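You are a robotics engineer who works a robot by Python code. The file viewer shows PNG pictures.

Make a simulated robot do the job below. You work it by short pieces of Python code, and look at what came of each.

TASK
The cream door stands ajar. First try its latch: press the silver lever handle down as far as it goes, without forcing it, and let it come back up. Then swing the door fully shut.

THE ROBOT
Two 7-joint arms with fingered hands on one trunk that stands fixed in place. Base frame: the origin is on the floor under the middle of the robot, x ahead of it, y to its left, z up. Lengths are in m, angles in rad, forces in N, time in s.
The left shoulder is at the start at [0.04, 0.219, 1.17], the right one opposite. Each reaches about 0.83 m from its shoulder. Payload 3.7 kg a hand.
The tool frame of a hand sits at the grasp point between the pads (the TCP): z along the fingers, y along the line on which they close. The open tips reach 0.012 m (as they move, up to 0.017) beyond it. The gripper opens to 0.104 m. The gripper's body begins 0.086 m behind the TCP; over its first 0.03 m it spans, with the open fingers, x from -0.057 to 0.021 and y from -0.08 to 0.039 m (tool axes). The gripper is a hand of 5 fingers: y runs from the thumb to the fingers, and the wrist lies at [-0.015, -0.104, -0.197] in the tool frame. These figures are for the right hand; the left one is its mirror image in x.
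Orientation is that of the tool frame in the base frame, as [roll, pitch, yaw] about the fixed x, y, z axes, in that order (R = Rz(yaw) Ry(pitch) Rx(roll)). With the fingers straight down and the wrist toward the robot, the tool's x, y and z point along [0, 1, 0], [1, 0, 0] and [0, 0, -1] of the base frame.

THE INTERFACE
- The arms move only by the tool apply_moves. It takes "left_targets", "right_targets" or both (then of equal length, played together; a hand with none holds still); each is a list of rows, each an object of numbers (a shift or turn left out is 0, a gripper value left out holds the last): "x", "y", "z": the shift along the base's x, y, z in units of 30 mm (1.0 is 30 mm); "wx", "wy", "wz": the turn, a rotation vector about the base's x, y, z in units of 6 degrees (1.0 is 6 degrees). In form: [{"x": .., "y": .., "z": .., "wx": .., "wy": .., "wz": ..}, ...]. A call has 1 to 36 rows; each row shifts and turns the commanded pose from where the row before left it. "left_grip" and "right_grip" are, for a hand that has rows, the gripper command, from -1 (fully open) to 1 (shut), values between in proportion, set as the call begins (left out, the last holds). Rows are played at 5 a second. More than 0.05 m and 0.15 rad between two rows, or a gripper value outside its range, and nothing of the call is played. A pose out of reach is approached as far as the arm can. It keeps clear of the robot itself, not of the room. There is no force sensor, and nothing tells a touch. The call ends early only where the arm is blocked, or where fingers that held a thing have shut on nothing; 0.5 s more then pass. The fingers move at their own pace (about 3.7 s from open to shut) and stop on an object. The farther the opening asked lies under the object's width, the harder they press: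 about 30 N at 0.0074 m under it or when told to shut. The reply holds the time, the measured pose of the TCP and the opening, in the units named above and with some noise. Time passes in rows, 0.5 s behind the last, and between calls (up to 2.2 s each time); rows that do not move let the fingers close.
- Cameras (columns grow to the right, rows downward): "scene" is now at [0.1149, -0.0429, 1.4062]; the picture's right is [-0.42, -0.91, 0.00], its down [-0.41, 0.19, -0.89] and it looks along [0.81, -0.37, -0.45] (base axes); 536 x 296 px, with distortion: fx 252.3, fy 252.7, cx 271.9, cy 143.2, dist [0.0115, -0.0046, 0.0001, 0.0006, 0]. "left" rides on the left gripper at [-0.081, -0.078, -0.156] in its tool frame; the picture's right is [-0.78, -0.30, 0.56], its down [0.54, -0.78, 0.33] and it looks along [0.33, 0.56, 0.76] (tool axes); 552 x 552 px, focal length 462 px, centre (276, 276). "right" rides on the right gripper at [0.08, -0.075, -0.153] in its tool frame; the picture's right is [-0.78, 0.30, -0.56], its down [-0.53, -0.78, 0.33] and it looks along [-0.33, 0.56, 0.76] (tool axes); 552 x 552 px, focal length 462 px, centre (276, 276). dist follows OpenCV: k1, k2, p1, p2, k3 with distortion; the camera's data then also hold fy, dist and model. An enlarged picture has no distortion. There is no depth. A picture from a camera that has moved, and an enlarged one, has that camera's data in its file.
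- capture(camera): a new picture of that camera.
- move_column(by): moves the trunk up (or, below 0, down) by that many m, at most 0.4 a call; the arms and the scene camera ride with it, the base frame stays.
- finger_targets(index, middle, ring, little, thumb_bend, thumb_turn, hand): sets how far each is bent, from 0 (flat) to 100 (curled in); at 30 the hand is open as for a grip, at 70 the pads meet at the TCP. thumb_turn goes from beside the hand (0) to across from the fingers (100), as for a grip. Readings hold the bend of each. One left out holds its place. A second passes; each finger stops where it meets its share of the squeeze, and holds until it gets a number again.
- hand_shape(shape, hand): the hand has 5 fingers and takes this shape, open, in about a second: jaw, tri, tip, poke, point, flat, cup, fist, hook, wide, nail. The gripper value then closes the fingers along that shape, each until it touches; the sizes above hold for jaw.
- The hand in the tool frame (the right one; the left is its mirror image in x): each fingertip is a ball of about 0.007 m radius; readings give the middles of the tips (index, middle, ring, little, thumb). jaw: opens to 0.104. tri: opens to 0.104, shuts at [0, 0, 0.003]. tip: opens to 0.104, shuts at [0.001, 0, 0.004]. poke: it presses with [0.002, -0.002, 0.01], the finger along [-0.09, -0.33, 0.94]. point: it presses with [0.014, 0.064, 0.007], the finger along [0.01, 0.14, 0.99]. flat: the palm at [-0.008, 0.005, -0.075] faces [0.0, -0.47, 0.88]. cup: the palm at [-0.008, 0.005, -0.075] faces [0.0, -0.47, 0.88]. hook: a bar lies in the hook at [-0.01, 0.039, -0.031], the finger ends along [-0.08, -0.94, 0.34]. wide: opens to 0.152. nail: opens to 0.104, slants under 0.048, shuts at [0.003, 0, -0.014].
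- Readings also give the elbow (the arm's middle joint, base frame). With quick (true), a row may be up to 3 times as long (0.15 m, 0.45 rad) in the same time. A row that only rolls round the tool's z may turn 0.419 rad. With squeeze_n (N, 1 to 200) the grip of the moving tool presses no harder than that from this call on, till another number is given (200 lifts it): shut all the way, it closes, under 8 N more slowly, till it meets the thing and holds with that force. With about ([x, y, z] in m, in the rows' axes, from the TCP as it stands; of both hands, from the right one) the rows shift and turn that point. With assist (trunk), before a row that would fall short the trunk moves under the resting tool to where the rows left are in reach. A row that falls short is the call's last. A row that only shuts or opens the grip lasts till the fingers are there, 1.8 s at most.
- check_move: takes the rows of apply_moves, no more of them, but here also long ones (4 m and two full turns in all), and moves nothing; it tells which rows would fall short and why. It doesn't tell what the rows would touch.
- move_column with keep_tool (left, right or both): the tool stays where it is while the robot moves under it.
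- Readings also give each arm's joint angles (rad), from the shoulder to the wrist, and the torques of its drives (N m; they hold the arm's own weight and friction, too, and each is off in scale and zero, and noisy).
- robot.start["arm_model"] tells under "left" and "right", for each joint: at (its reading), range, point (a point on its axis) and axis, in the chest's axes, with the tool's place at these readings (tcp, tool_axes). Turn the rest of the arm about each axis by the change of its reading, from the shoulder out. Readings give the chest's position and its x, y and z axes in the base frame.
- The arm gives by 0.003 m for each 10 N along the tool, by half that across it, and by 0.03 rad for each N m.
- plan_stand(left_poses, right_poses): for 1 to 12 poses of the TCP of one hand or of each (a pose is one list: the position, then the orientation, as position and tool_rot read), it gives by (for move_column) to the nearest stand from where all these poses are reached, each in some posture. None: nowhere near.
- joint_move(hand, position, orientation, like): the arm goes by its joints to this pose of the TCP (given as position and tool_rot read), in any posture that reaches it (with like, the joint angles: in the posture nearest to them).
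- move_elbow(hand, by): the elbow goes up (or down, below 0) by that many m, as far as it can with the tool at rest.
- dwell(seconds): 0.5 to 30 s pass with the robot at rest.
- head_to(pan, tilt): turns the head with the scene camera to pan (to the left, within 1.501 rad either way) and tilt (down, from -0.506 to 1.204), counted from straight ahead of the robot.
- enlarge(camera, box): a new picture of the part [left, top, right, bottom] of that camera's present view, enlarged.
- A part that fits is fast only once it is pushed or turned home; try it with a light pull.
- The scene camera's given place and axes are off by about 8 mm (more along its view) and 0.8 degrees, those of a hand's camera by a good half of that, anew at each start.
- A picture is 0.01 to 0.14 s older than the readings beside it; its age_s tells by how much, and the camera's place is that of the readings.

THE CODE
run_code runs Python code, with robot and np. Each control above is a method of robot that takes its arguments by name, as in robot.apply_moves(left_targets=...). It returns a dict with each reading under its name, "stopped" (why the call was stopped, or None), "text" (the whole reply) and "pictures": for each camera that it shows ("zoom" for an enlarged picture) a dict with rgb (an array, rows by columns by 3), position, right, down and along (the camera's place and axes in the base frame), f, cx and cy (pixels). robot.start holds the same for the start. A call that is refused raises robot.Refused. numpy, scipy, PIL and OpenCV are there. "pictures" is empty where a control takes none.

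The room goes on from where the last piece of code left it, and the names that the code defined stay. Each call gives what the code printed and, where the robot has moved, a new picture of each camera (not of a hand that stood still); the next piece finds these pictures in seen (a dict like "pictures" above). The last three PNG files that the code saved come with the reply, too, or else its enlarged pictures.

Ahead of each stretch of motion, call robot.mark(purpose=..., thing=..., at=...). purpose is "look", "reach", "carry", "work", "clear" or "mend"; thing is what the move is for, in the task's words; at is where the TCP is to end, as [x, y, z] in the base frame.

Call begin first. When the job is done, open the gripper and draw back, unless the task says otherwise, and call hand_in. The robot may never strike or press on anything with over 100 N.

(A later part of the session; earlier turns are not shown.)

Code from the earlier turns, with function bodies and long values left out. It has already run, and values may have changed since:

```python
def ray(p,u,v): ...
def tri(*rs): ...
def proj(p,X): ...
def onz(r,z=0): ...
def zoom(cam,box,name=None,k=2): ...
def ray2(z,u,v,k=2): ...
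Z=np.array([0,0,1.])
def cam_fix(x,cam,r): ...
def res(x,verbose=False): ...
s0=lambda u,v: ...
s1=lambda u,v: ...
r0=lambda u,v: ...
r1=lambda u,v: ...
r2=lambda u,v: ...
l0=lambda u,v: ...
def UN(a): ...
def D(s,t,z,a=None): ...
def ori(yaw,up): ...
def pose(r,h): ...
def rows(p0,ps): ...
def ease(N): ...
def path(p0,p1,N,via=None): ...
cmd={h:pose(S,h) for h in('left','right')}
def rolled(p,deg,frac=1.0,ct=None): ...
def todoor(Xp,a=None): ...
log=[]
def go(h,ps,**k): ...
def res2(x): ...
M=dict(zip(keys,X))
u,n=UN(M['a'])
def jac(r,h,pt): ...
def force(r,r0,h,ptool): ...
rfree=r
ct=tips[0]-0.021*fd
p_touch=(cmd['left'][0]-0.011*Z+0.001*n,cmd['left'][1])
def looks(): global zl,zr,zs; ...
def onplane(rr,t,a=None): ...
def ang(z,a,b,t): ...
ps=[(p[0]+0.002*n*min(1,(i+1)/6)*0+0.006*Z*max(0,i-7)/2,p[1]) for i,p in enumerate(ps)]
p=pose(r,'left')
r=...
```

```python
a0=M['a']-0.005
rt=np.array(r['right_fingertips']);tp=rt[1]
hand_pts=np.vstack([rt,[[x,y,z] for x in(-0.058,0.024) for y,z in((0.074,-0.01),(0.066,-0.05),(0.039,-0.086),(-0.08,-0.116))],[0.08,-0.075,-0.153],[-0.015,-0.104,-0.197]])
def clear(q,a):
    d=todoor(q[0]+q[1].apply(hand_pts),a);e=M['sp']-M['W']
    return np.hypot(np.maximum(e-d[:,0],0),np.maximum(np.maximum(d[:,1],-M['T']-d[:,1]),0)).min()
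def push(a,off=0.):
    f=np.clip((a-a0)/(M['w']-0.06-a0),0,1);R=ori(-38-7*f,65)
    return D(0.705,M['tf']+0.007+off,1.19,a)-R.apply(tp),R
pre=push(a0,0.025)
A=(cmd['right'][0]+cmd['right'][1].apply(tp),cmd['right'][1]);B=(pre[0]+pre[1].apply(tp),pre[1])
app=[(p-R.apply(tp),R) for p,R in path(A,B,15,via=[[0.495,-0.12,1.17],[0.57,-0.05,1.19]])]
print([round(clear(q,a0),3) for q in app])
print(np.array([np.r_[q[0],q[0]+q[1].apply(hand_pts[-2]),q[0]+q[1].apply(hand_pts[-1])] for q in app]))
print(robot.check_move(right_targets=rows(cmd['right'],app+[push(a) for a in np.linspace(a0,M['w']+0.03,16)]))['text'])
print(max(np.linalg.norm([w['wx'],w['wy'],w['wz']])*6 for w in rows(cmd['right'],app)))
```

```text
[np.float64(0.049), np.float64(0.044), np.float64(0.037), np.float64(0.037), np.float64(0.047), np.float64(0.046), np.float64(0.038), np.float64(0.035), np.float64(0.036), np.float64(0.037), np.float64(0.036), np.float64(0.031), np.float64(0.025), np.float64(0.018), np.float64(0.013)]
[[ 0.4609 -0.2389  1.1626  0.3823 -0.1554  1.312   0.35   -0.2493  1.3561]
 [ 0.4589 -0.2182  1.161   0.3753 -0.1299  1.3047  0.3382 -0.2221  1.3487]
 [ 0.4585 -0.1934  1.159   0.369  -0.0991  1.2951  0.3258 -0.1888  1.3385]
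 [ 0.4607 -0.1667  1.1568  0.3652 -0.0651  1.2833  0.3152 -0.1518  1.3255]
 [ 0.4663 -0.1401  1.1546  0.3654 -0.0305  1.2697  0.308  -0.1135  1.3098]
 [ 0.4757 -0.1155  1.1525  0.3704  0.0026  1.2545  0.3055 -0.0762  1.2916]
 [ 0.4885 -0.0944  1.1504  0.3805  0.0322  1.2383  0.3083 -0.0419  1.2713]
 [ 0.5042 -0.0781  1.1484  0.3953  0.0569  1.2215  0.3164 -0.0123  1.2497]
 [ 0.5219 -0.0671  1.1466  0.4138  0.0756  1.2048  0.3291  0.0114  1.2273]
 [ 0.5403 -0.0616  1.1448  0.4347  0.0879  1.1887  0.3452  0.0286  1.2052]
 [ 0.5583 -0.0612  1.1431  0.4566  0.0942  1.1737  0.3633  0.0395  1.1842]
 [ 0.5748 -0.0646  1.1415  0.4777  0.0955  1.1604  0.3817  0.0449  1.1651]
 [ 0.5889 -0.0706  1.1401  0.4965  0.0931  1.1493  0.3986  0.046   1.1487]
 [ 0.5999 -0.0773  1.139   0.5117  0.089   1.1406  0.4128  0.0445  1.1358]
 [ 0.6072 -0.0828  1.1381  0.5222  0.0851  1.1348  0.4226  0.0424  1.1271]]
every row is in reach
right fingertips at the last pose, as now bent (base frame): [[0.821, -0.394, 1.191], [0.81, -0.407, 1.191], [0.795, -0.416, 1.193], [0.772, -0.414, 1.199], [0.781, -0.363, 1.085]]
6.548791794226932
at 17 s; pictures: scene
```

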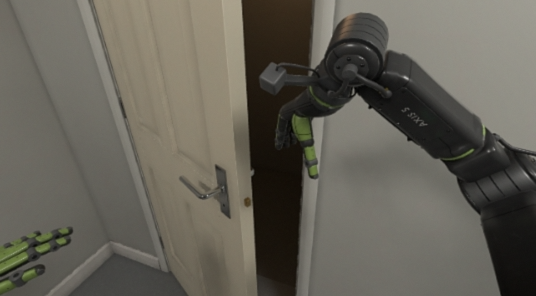

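```python
robot.mark(purpose='reach',thing='cream door',at=app[-1][0].tolist())
r=go('right',app);rpre=r
p=pose(r,'right')
assert r['stopped'] is None and np.linalg.norm(p[0]-cmd['right'][0])<0.008
steps=np.array([10,10,9,10,13,16,18,18,18,18,18,18,18,18,17,16,14,12,10,8,6])/1000
cum=np.cumsum(steps)-0.025
ps=[push(a0+max(c,0)/0.705,max(-c,0)) for c in cum];acur=a0+cum[-1]/0.705
print('left open deg',np.degrees(M['w']-acur))
robot.mark(purpose='work',thing='cream door',at=push(M['w'])[0].tolist())
r=go('right',ps);print(r['text'])
zs=zoom('scene',[200,100,380,220],'a',2);zl=zoom('left',[276,0,552,276],'b')
```

```text
stopped None t 21.4 err [-0.0034  0.0011  0.0013] [-0.0022  0.0053  0.0034] 
 tq [21.42, 2.98, 2.42, -2.05, -1.09, 0.9, 0.0] bend [30.0, 30.0, 30.0, 30.0, 30.0, 97.0]
left open deg 3.3393377098908243
stopped None t 26.2 err [-0.0013  0.0014  0.0013] [ 0.0006  0.002  -0.0024] 
 tq [26.0, -0.94, 1.49, -2.97, -1.34, 0.99, 0.07] bend [30.0, 30.0, 30.0, 30.0, 30.0, 97.0]
t: 26.2
left_position: [0.5082, 0.2095, 0.9897]
left_tool_rot: [2.593, 0.072, 0.525]
left_finger_gap: 0.096
left_shape: flat
left_bend: [0.0, 0.0, 2.0, 0.0, 32.0, 0.0]
left_fingertips: [[-0.0113, 0.0965, -0.0239], [0.0107, 0.1058, -0.0202], [0.0313, 0.0943, -0.0204], [0.0552, 0.0761, -0.0363], [-0.0413, 0.0568, -0.047]]
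left_joint angles: [0.848, 1.138, -0.843, 1.726, 2.183, -0.756, -0.897]
left_joint torques: [10.19, 8.97, 7.39, 2.56, 0.82, 0.57, -0.12]
left_elbow: [0.1586, 0.5016, 1.0802]
right_position: [0.7547, -0.334, 1.1394]
right_tool_rot: [2.009, 0.001, 0.783]
right_finger_gap: 0.1038
right_shape: jaw
right_bend: [30.0, 30.0, 30.0, 30.0, 30.0, 97.0]
right_fingertips: [[0.0064, 0.0584, 0.0024], [-0.0112, 0.0591, 0.004], [-0.0265, 0.0593, 0.0001], [-0.0428, 0.0571, -0.0191], [0.0003, -0.0591, 0.0019]]
right_joint angles: [1.881, 0.286, -2.442, 1.066, -2.765, 1.393, -1.042]
right_joint torques: [26.0, -0.94, 1.49, -2.97, -1.34, 0.99, 0.07]
right_elbow: [0.3378, -0.2984, 1.2485]
right joints allow a turn about the tool's z of: [0.698, -0.349]
trunk travel left (down, up): [-0.407, 0.064]
chest position: [0.0034, 0.0012, 1.1698]
chest axes: [[1.0, 0.0, -0.0029], [0.0, 1.0, -0.0009], [0.0029, 0.0009, 1.0]]
head pan, tilt: [-0.431, 0.468]
at 26 s; pictures: scene, right, a.png, b.png
```

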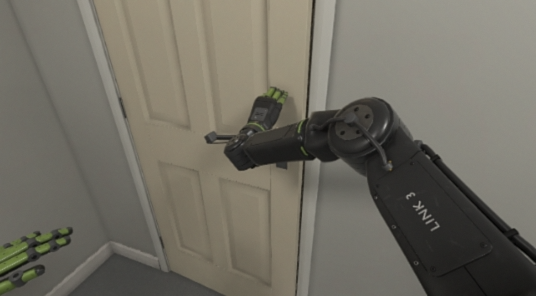

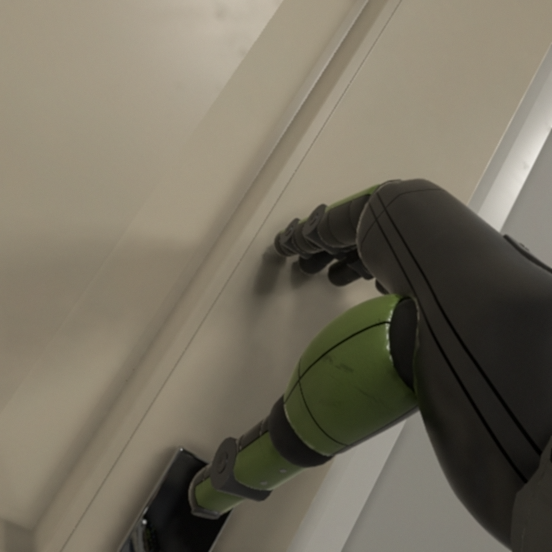

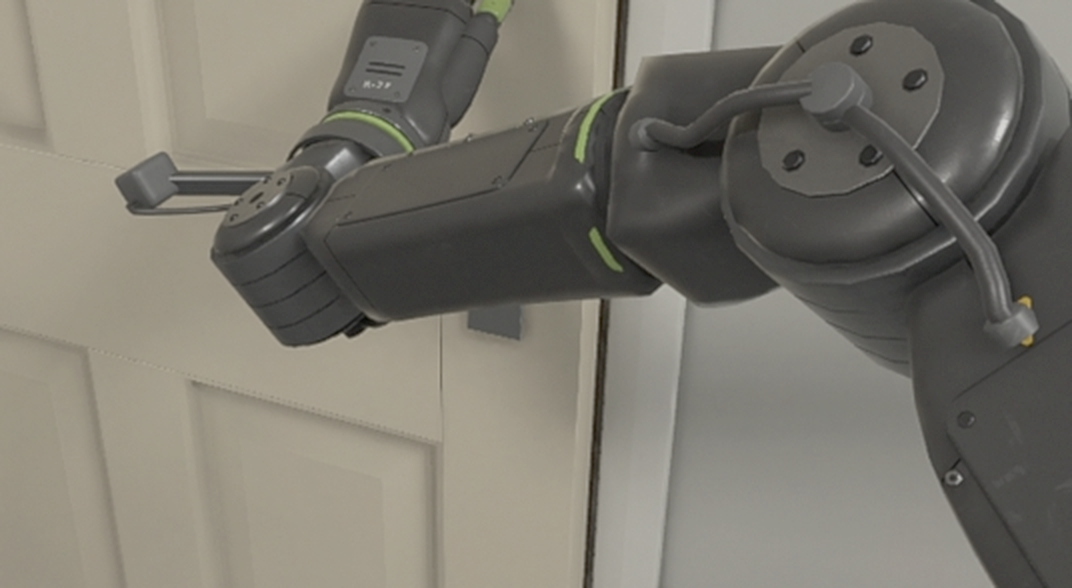

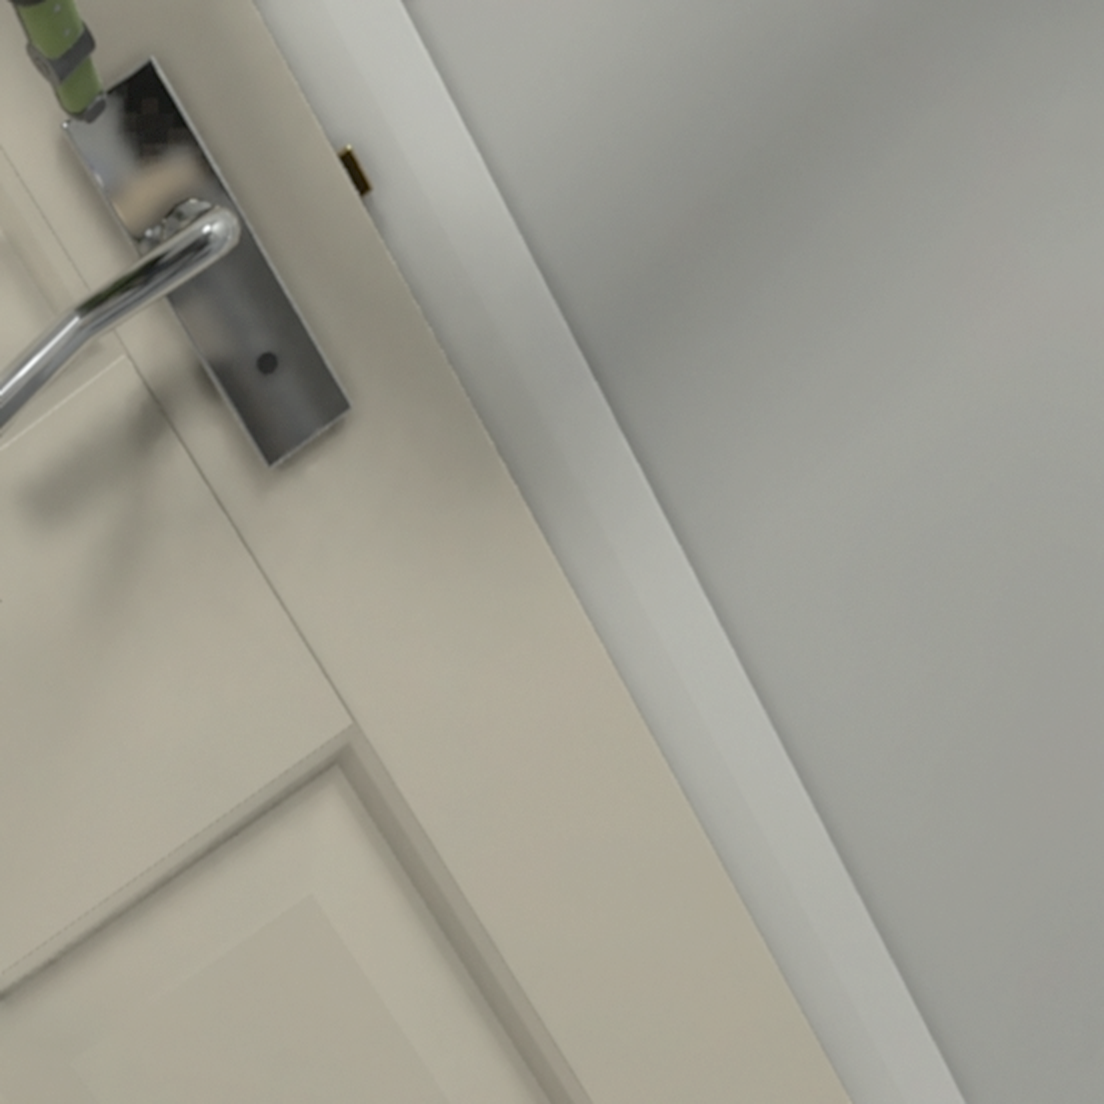

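```python
rref=r
uw,nw=UN(M['w'])
def adv(mm):
    global acur,r
    ps=[]
    for m in mm:
        acur+=m/705;ps.append(push(acur))
    r=go('right',ps);F=force(r,rref,'right',tp);p=pose(r,'right')
    print('cmd mm to shut',round((M['w']-acur)*705,1),'F',F,'Fn',round(F@nw,1),'tips n',todoor(p[0]+p[1].apply(np.array(r['right_fingertips'])),M['w'])[:3,1]-0.007)
    return F@nw
f=adv([5,5,5,5])
if f<12 and r['stopped'] is None: f=adv([4,4,4])
zs=zoom('scene',[240,10,360,110],'a',2);zl=zoom('left',[276,0,552,276],'b')
```

```text
stopped None t 27.2 err [-0.0015  0.0006  0.0009] [ 0.0006  0.002  -0.0024] 
 tq [25.74, -0.16, 1.46, -3.31, -1.38, 0.68, 0.01] bend [30.0, 30.0, 30.0, 30.0, 30.0, 97.0]
cmd mm to shut 21.1 F [-2.974   1.4443 -0.0572] Fn 3.1 tips n [0.0242 0.0225 0.0261]
stopped None t 28.3 err [-0.0037  0.0042  0.0032] [-0.0043 -0.0057 -0.0024] 
 tq [24.98, 1.69, 0.97, -4.18, -0.9, 0.5, 0.03] bend [30.0, 31.0, 30.0, 30.0, 30.0, 97.0]
cmd mm to shut 9.1 F [-6.1942  4.9883  0.7407] Fn 7.9 tips n [0.0167 0.0159 0.0186]
at 28 s; pictures: scene, right, a.png, b.png
```

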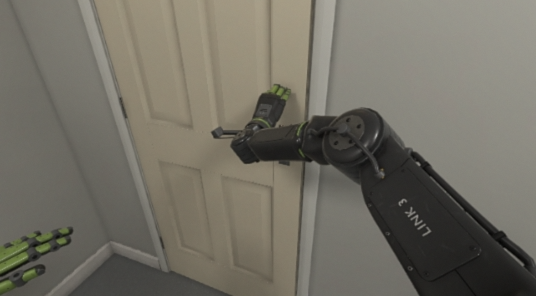

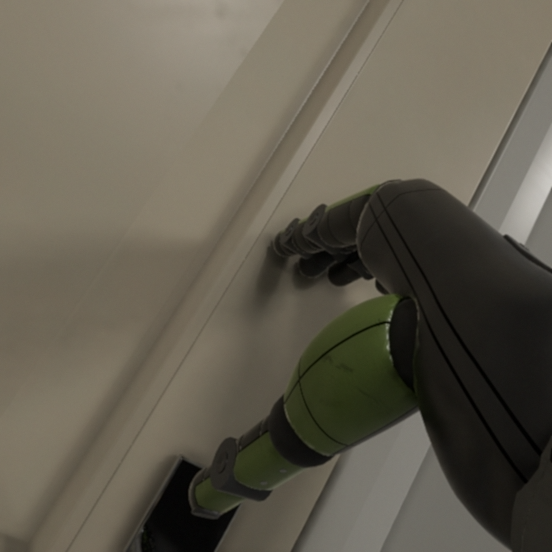

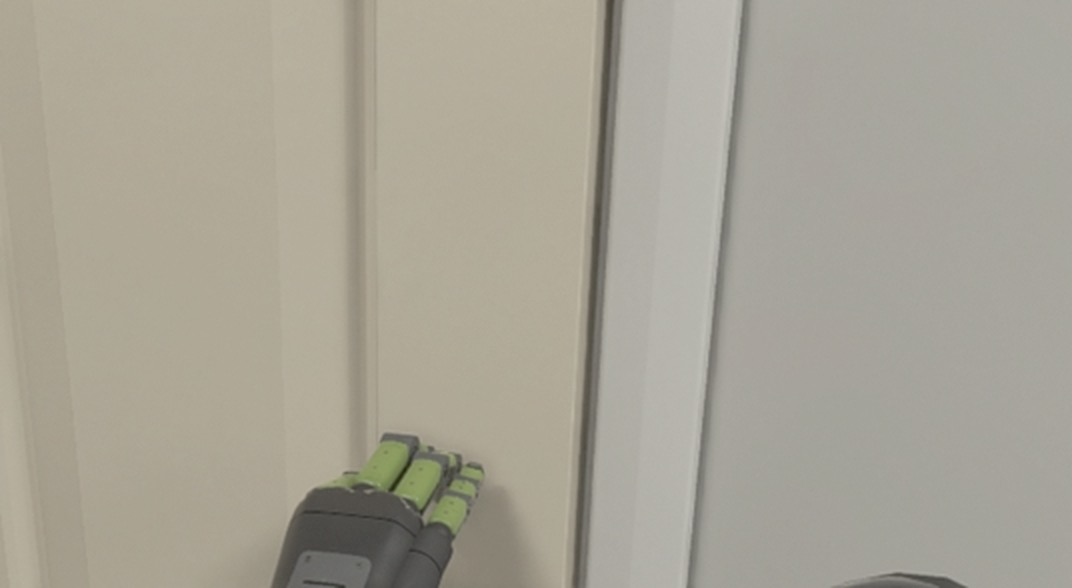

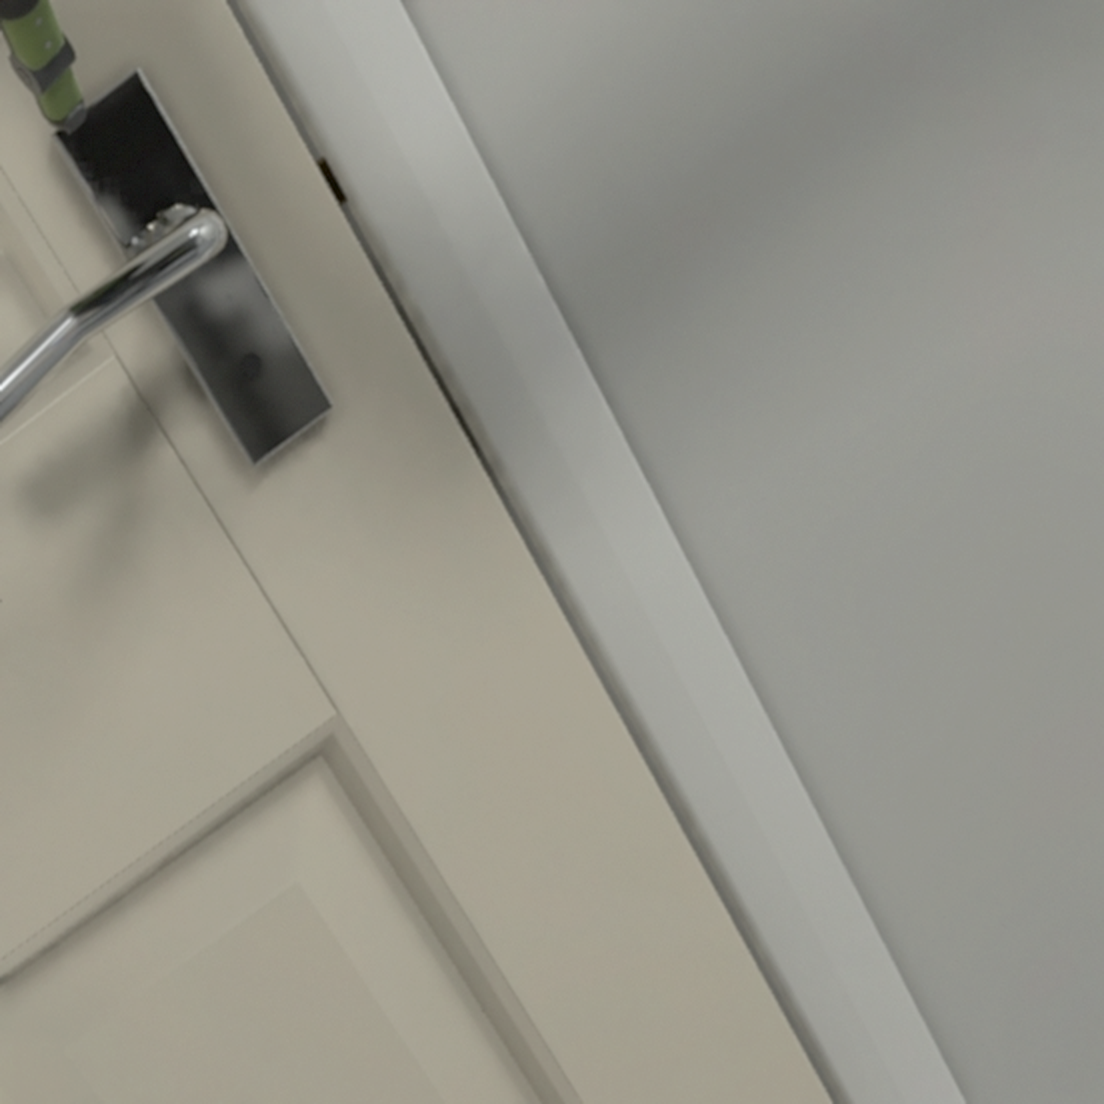

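```python
f=adv([3.5,3.5,3,3])
zs=zoom('scene',[240,10,360,110],'a',2);zl=zoom('left',[276,0,552,276],'b')
```

```text
stopped None t 29.6 err [-0.0079  0.0102  0.0069] [-0.0207 -0.0276 -0.0065] 
 tq [25.66, 8.69, -0.32, -6.38, -0.32, -1.17, 0.02] bend [30.0, 34.0, 30.0, 30.0, 30.0, 97.0]
cmd mm to shut -3.9 F [-25.2782  17.7715  -0.1642] Fn 30.5 tips n [0.0123 0.0128 0.0144]
at 30 s; pictures: scene, right, a.png, b.png
```

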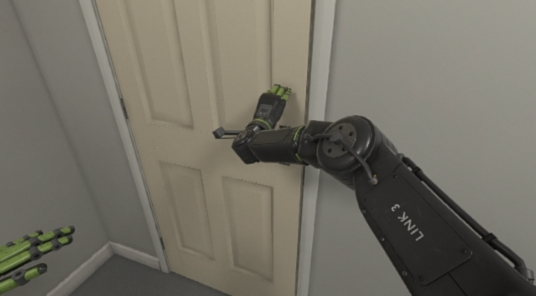

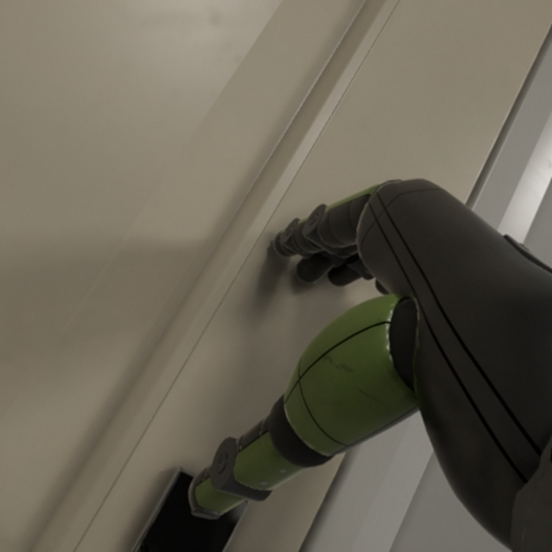

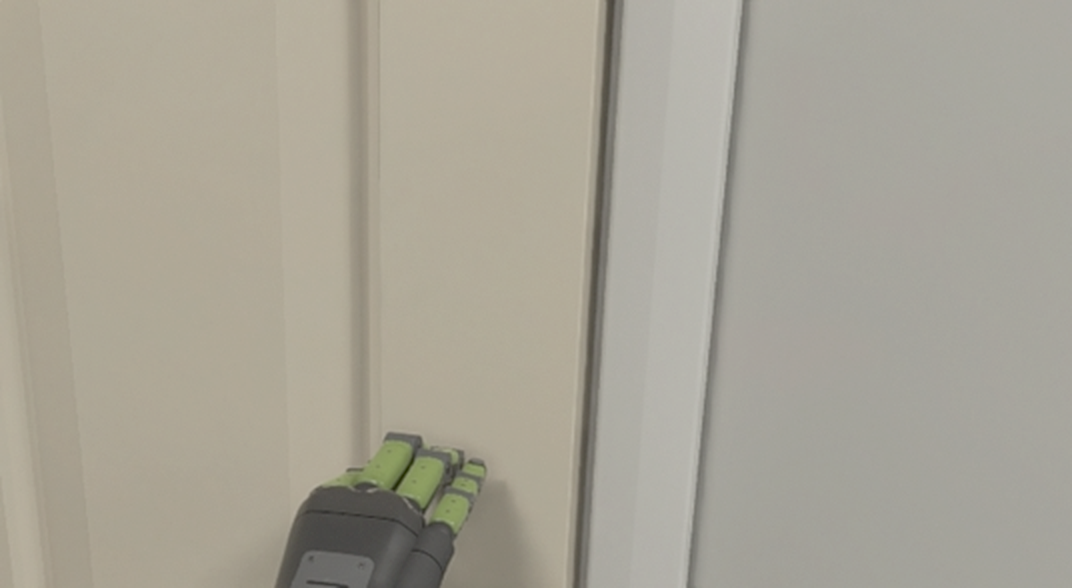

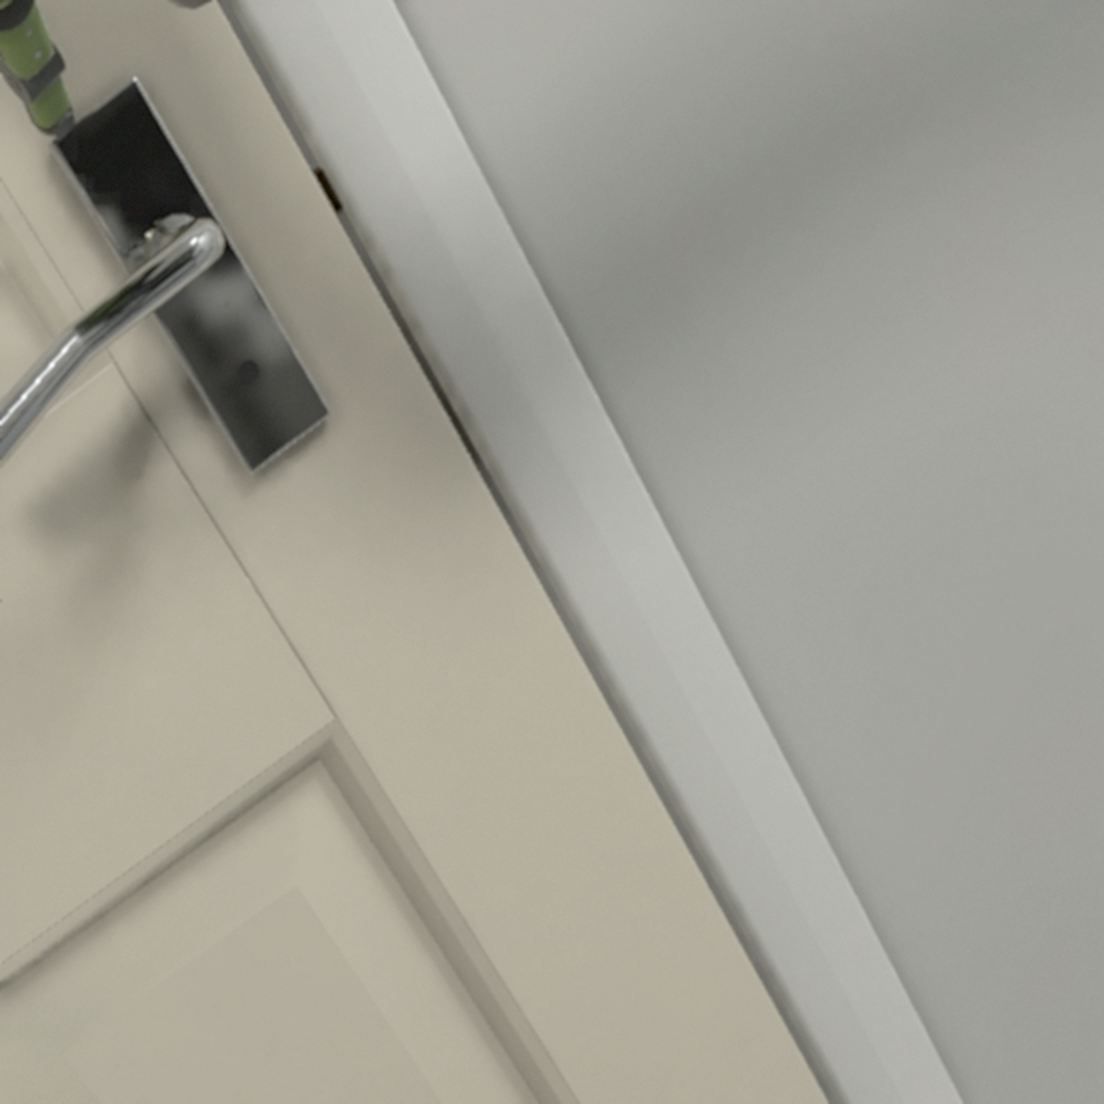

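```python
print(r['text'])
zl=zoom('left',[270,20,380,130],'b');zr=zoom('right',[440,60,552,172],'c');zs=zoom('scene',[260,170,350,220],'a',2)
for q in log[1:7]: print(q['t'],q['left_joint torques'])
```

```text
t: 29.6
left_position: [0.5054, 0.2111, 0.993]
left_tool_rot: [2.592, 0.072, 0.524]
left_finger_gap: 0.096
left_shape: flat
left_bend: [0.0, 0.0, 2.0, 0.0, 32.0, 0.0]
left_fingertips: [[-0.0113, 0.0965, -0.0239], [0.0107, 0.1058, -0.0202], [0.0313, 0.0943, -0.0204], [0.0552, 0.0761, -0.0363], [-0.0413, 0.0568, -0.047]]
left_joint angles: [0.857, 1.129, -0.848, 1.719, 2.173, -0.757, -0.888]
left_joint torques: [10.92, 7.6, 7.32, 2.61, 0.73, 0.61, -0.12]
left_elbow: [0.1613, 0.4981, 1.0814]
right_position: [0.7791, -0.3578, 1.145]
right_tool_rot: [1.973, -0.005, 0.779]
right_finger_gap: 0.1009
right_shape: jaw
right_bend: [30.0, 34.0, 30.0, 30.0, 30.0, 97.0]
right_fingertips: [[0.0064, 0.0584, 0.0024], [-0.0122, 0.0537, 0.0041], [-0.0265, 0.0593, 0.0001], [-0.0428, 0.0571, -0.0191], [0.0003, -0.0591, 0.0019]]
right_joint angles: [1.791, 0.251, -2.452, 0.822, -2.789, 1.253, -1.047]
right_joint torques: [25.66, 8.69, -0.32, -6.38, -0.32, -1.17, 0.02]
right_elbow: [0.3458, -0.2872, 1.2239]
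right joints allow a turn about the tool's z of: [0.349, -0.349]
trunk travel left (down, up): [-0.407, 0.064]
chest position: [-0.0018, 0.0049, 1.1695]
chest axes: [[1.0, 0.0003, 0.0019], [-0.0003, 1.0, -0.0044], [-0.0019, 0.0044, 1.0]]
head pan, tilt: [-0.431, 0.468]
6.9 [15.96, 0.4, 4.64, 3.97, 0.49, 0.15, -0.23]
8.2 [15.17, -0.31, 4.19, 4.32, 0.74, -0.02, -0.26]
9.4 [15.4, -1.53, 4.33, 4.38, 0.89, -0.28, -0.26]
10.5 [14.7, -1.06, 3.87, 4.93, 0.82, -0.45, -0.32]
11.8 [10.55, -5.71, 0.87, 5.43, 0.03, -1.91, -0.4]
14.3 [16.03, 1.74, 6.49, 3.93, 0.75, 0.53, -0.19]
at 30 s; pictures: b.png, c.png, a.png
```

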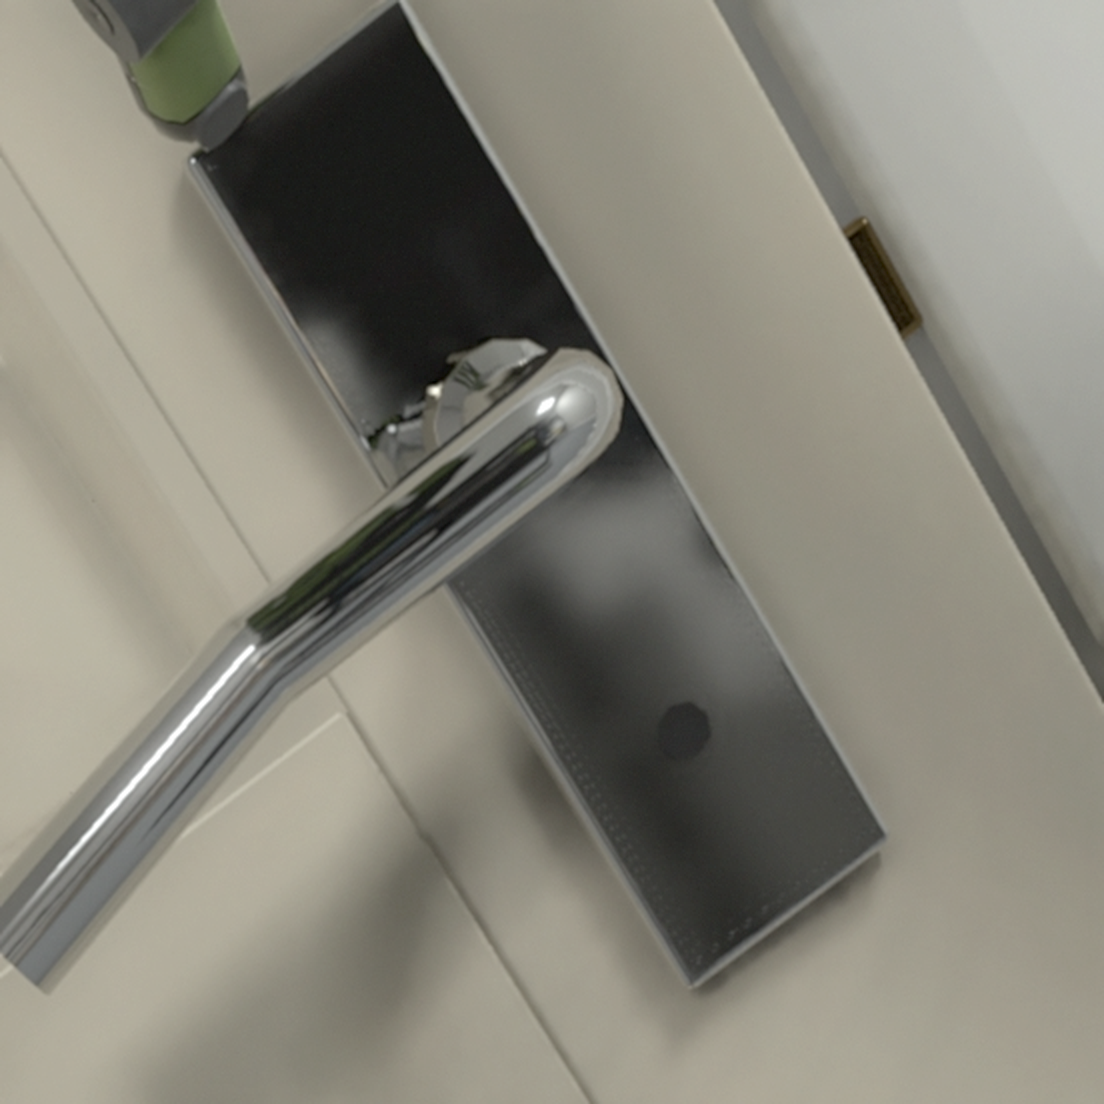

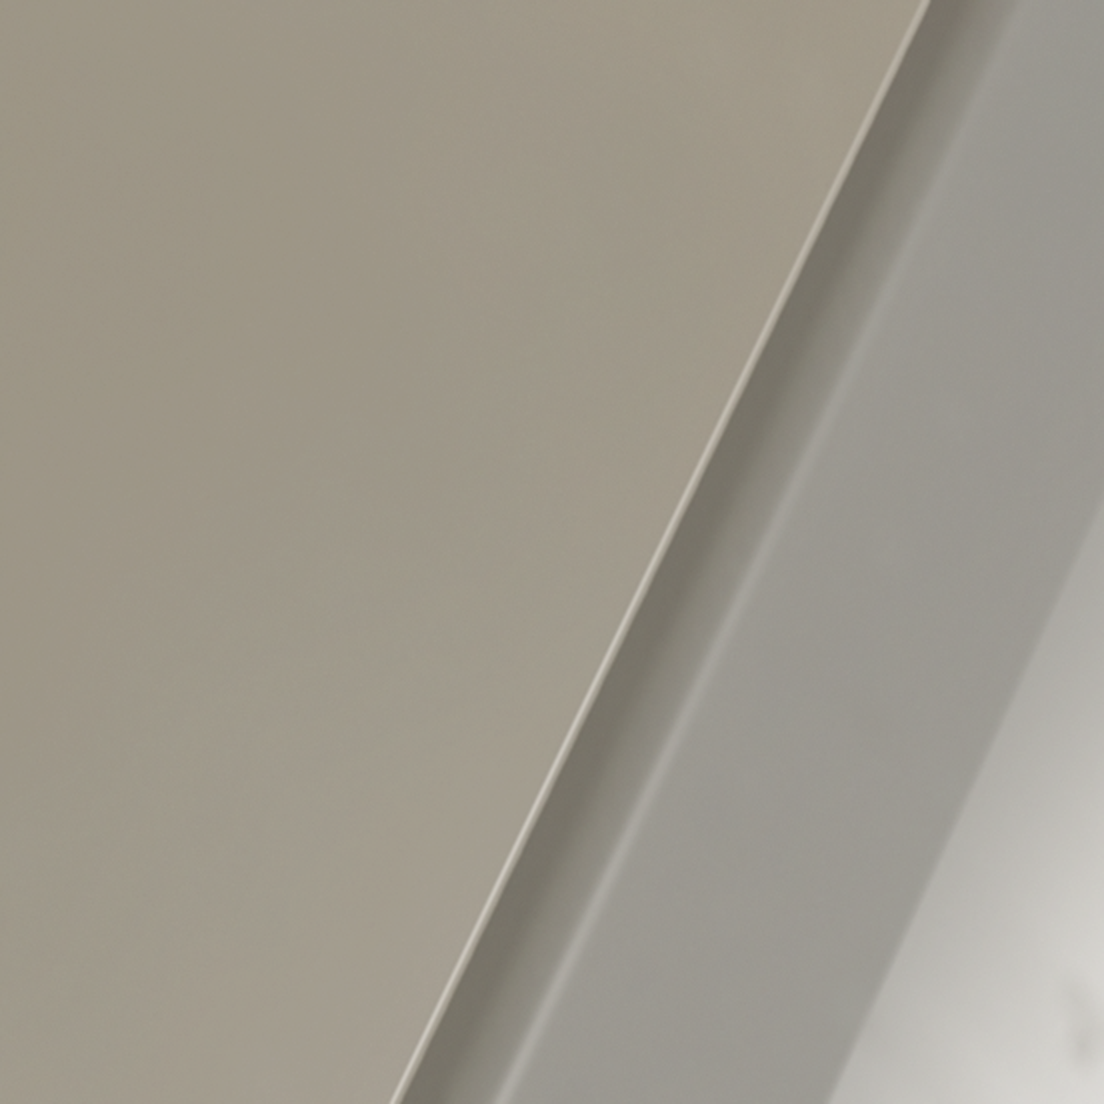

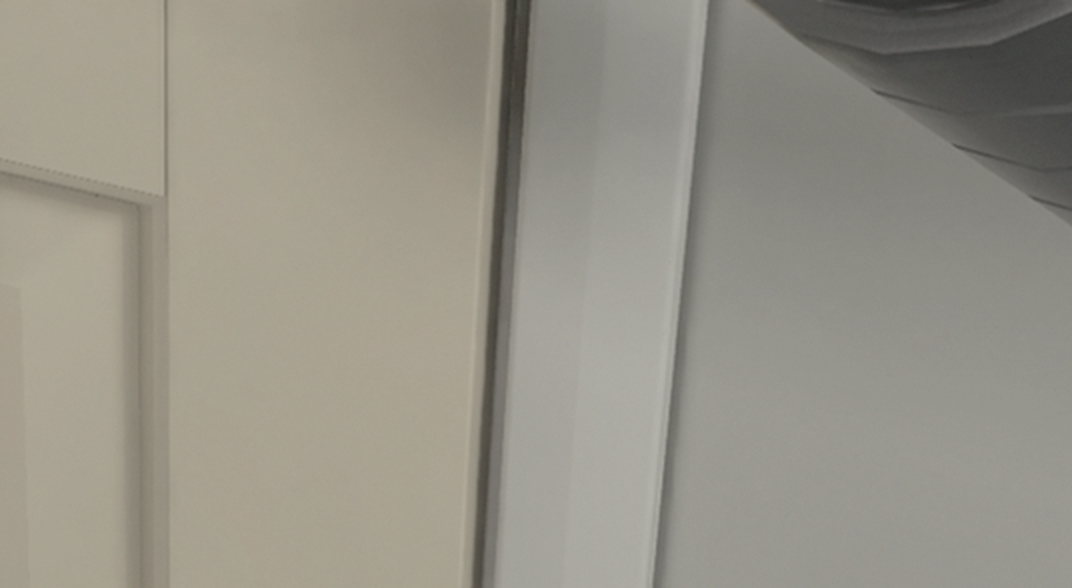

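```python
f=adv([2.5,2.5])
zl=zoom('left',[260,20,380,140],'b');zr=zoom('right',[440,60,552,172],'c');zs=zoom('scene',[260,170,350,220],'a',2)
```

```text
stopped None t 30.9 err [-0.0106  0.013   0.0049] [-0.0207 -0.0333 -0.0056] 
 tq [30.46, 10.31, 0.07, -7.68, -1.42, -1.39, -0.02] bend [30.0, 33.0, 30.0, 30.0, 30.0, 97.0]
cmd mm to shut -8.9 F [-32.2171  20.5144  -5.7025] Fn 37.3 tips n [0.0115 0.0108 0.0135]
at 31 s; pictures: scene, b.png, c.png, a.png
```

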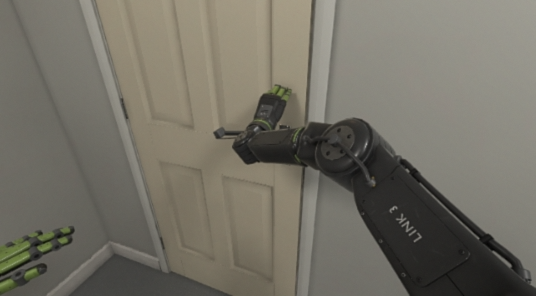

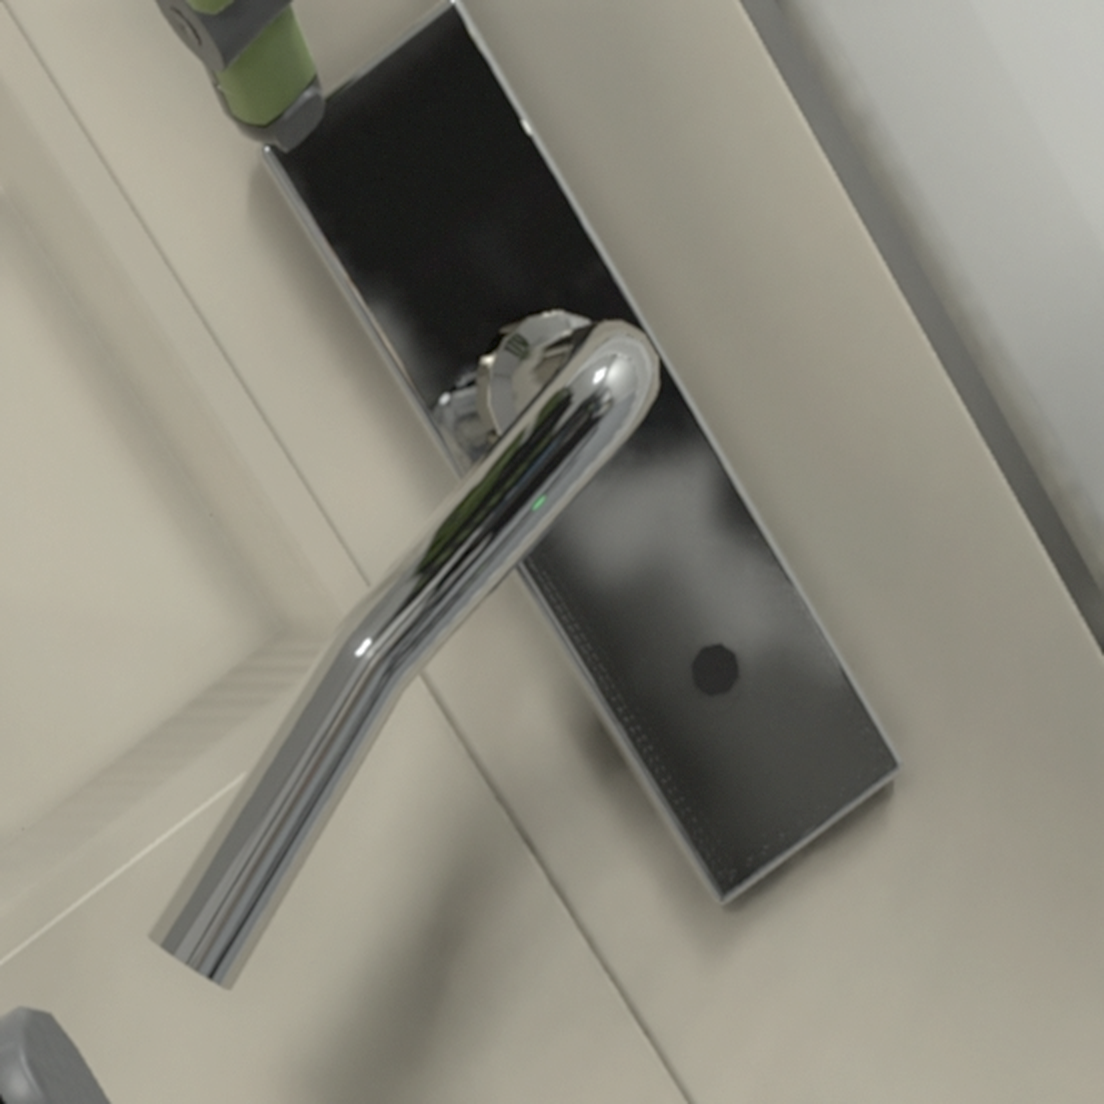

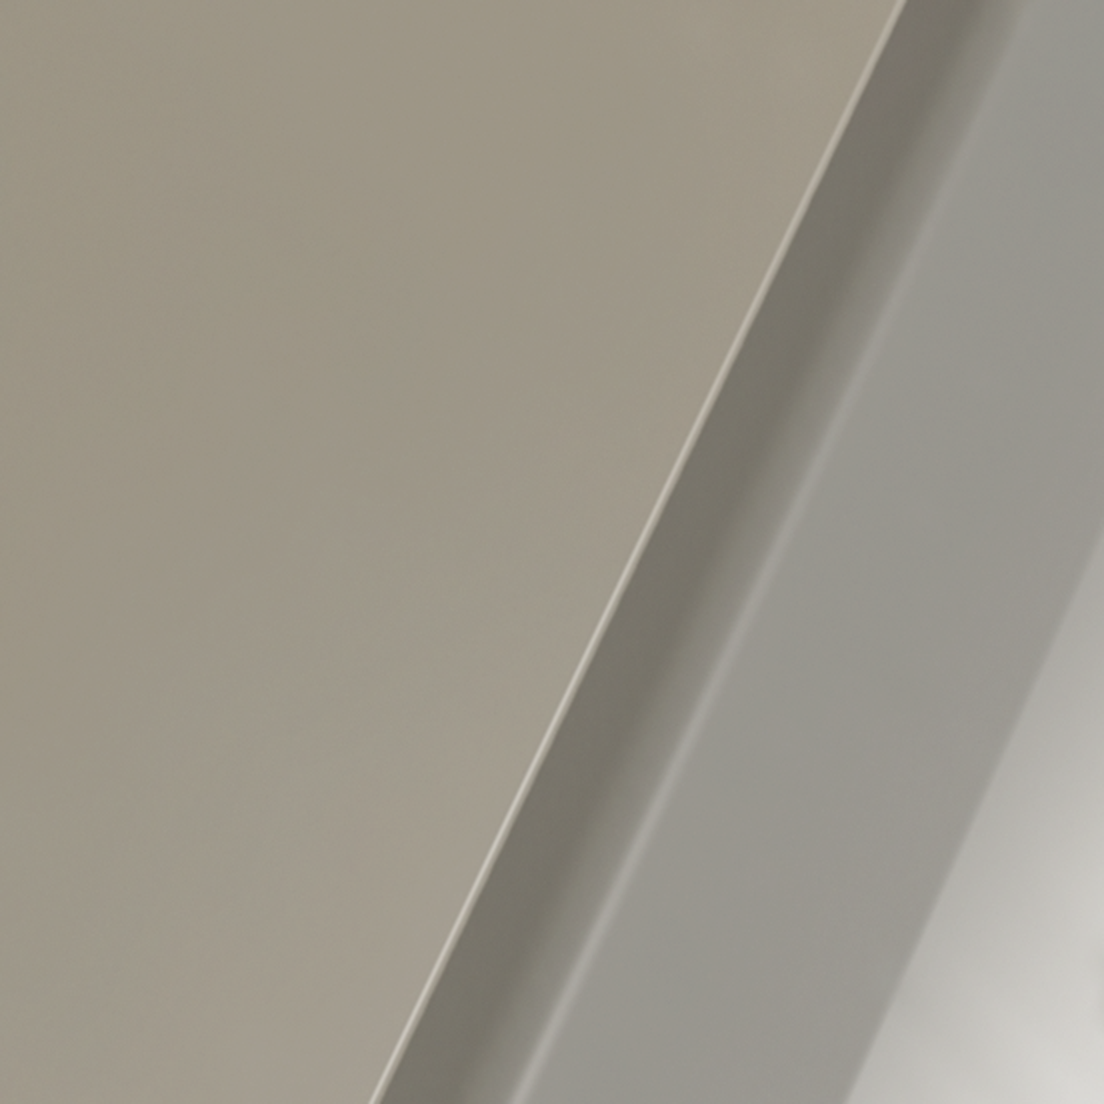

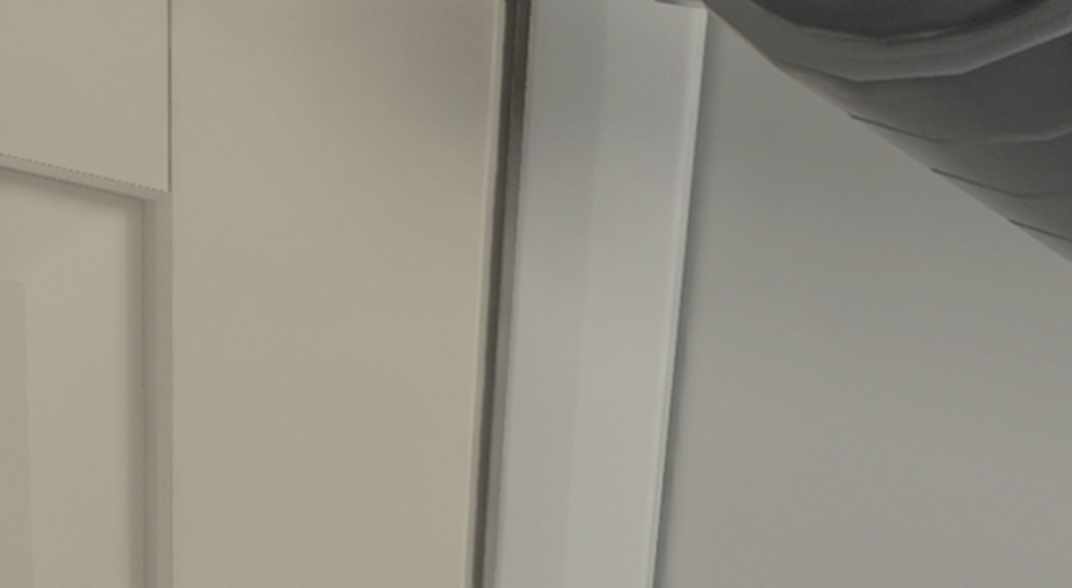

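```python
f=adv([2,2,2])
zl=zoom('left',[260,20,380,140],'b');zr=zoom('right',[440,60,552,172],'c');zs=zoom('scene',[260,170,350,220],'a',2)
```

```text
stopped None t 32.0 err [-0.0133  0.0138  0.0057] [-0.0251 -0.0431 -0.0107] 
 tq [31.17, 11.01, 0.15, -8.91, -1.41, -2.21, 0.01] bend [30.0, 34.0, 30.0, 30.0, 30.0, 97.0]
cmd mm to shut -14.9 F [-39.3974  24.0337  -6.8905] Fn 44.9 tips n [0.0082 0.0098 0.0107]
at 32 s; pictures: scene, b.png, c.png, a.png
```

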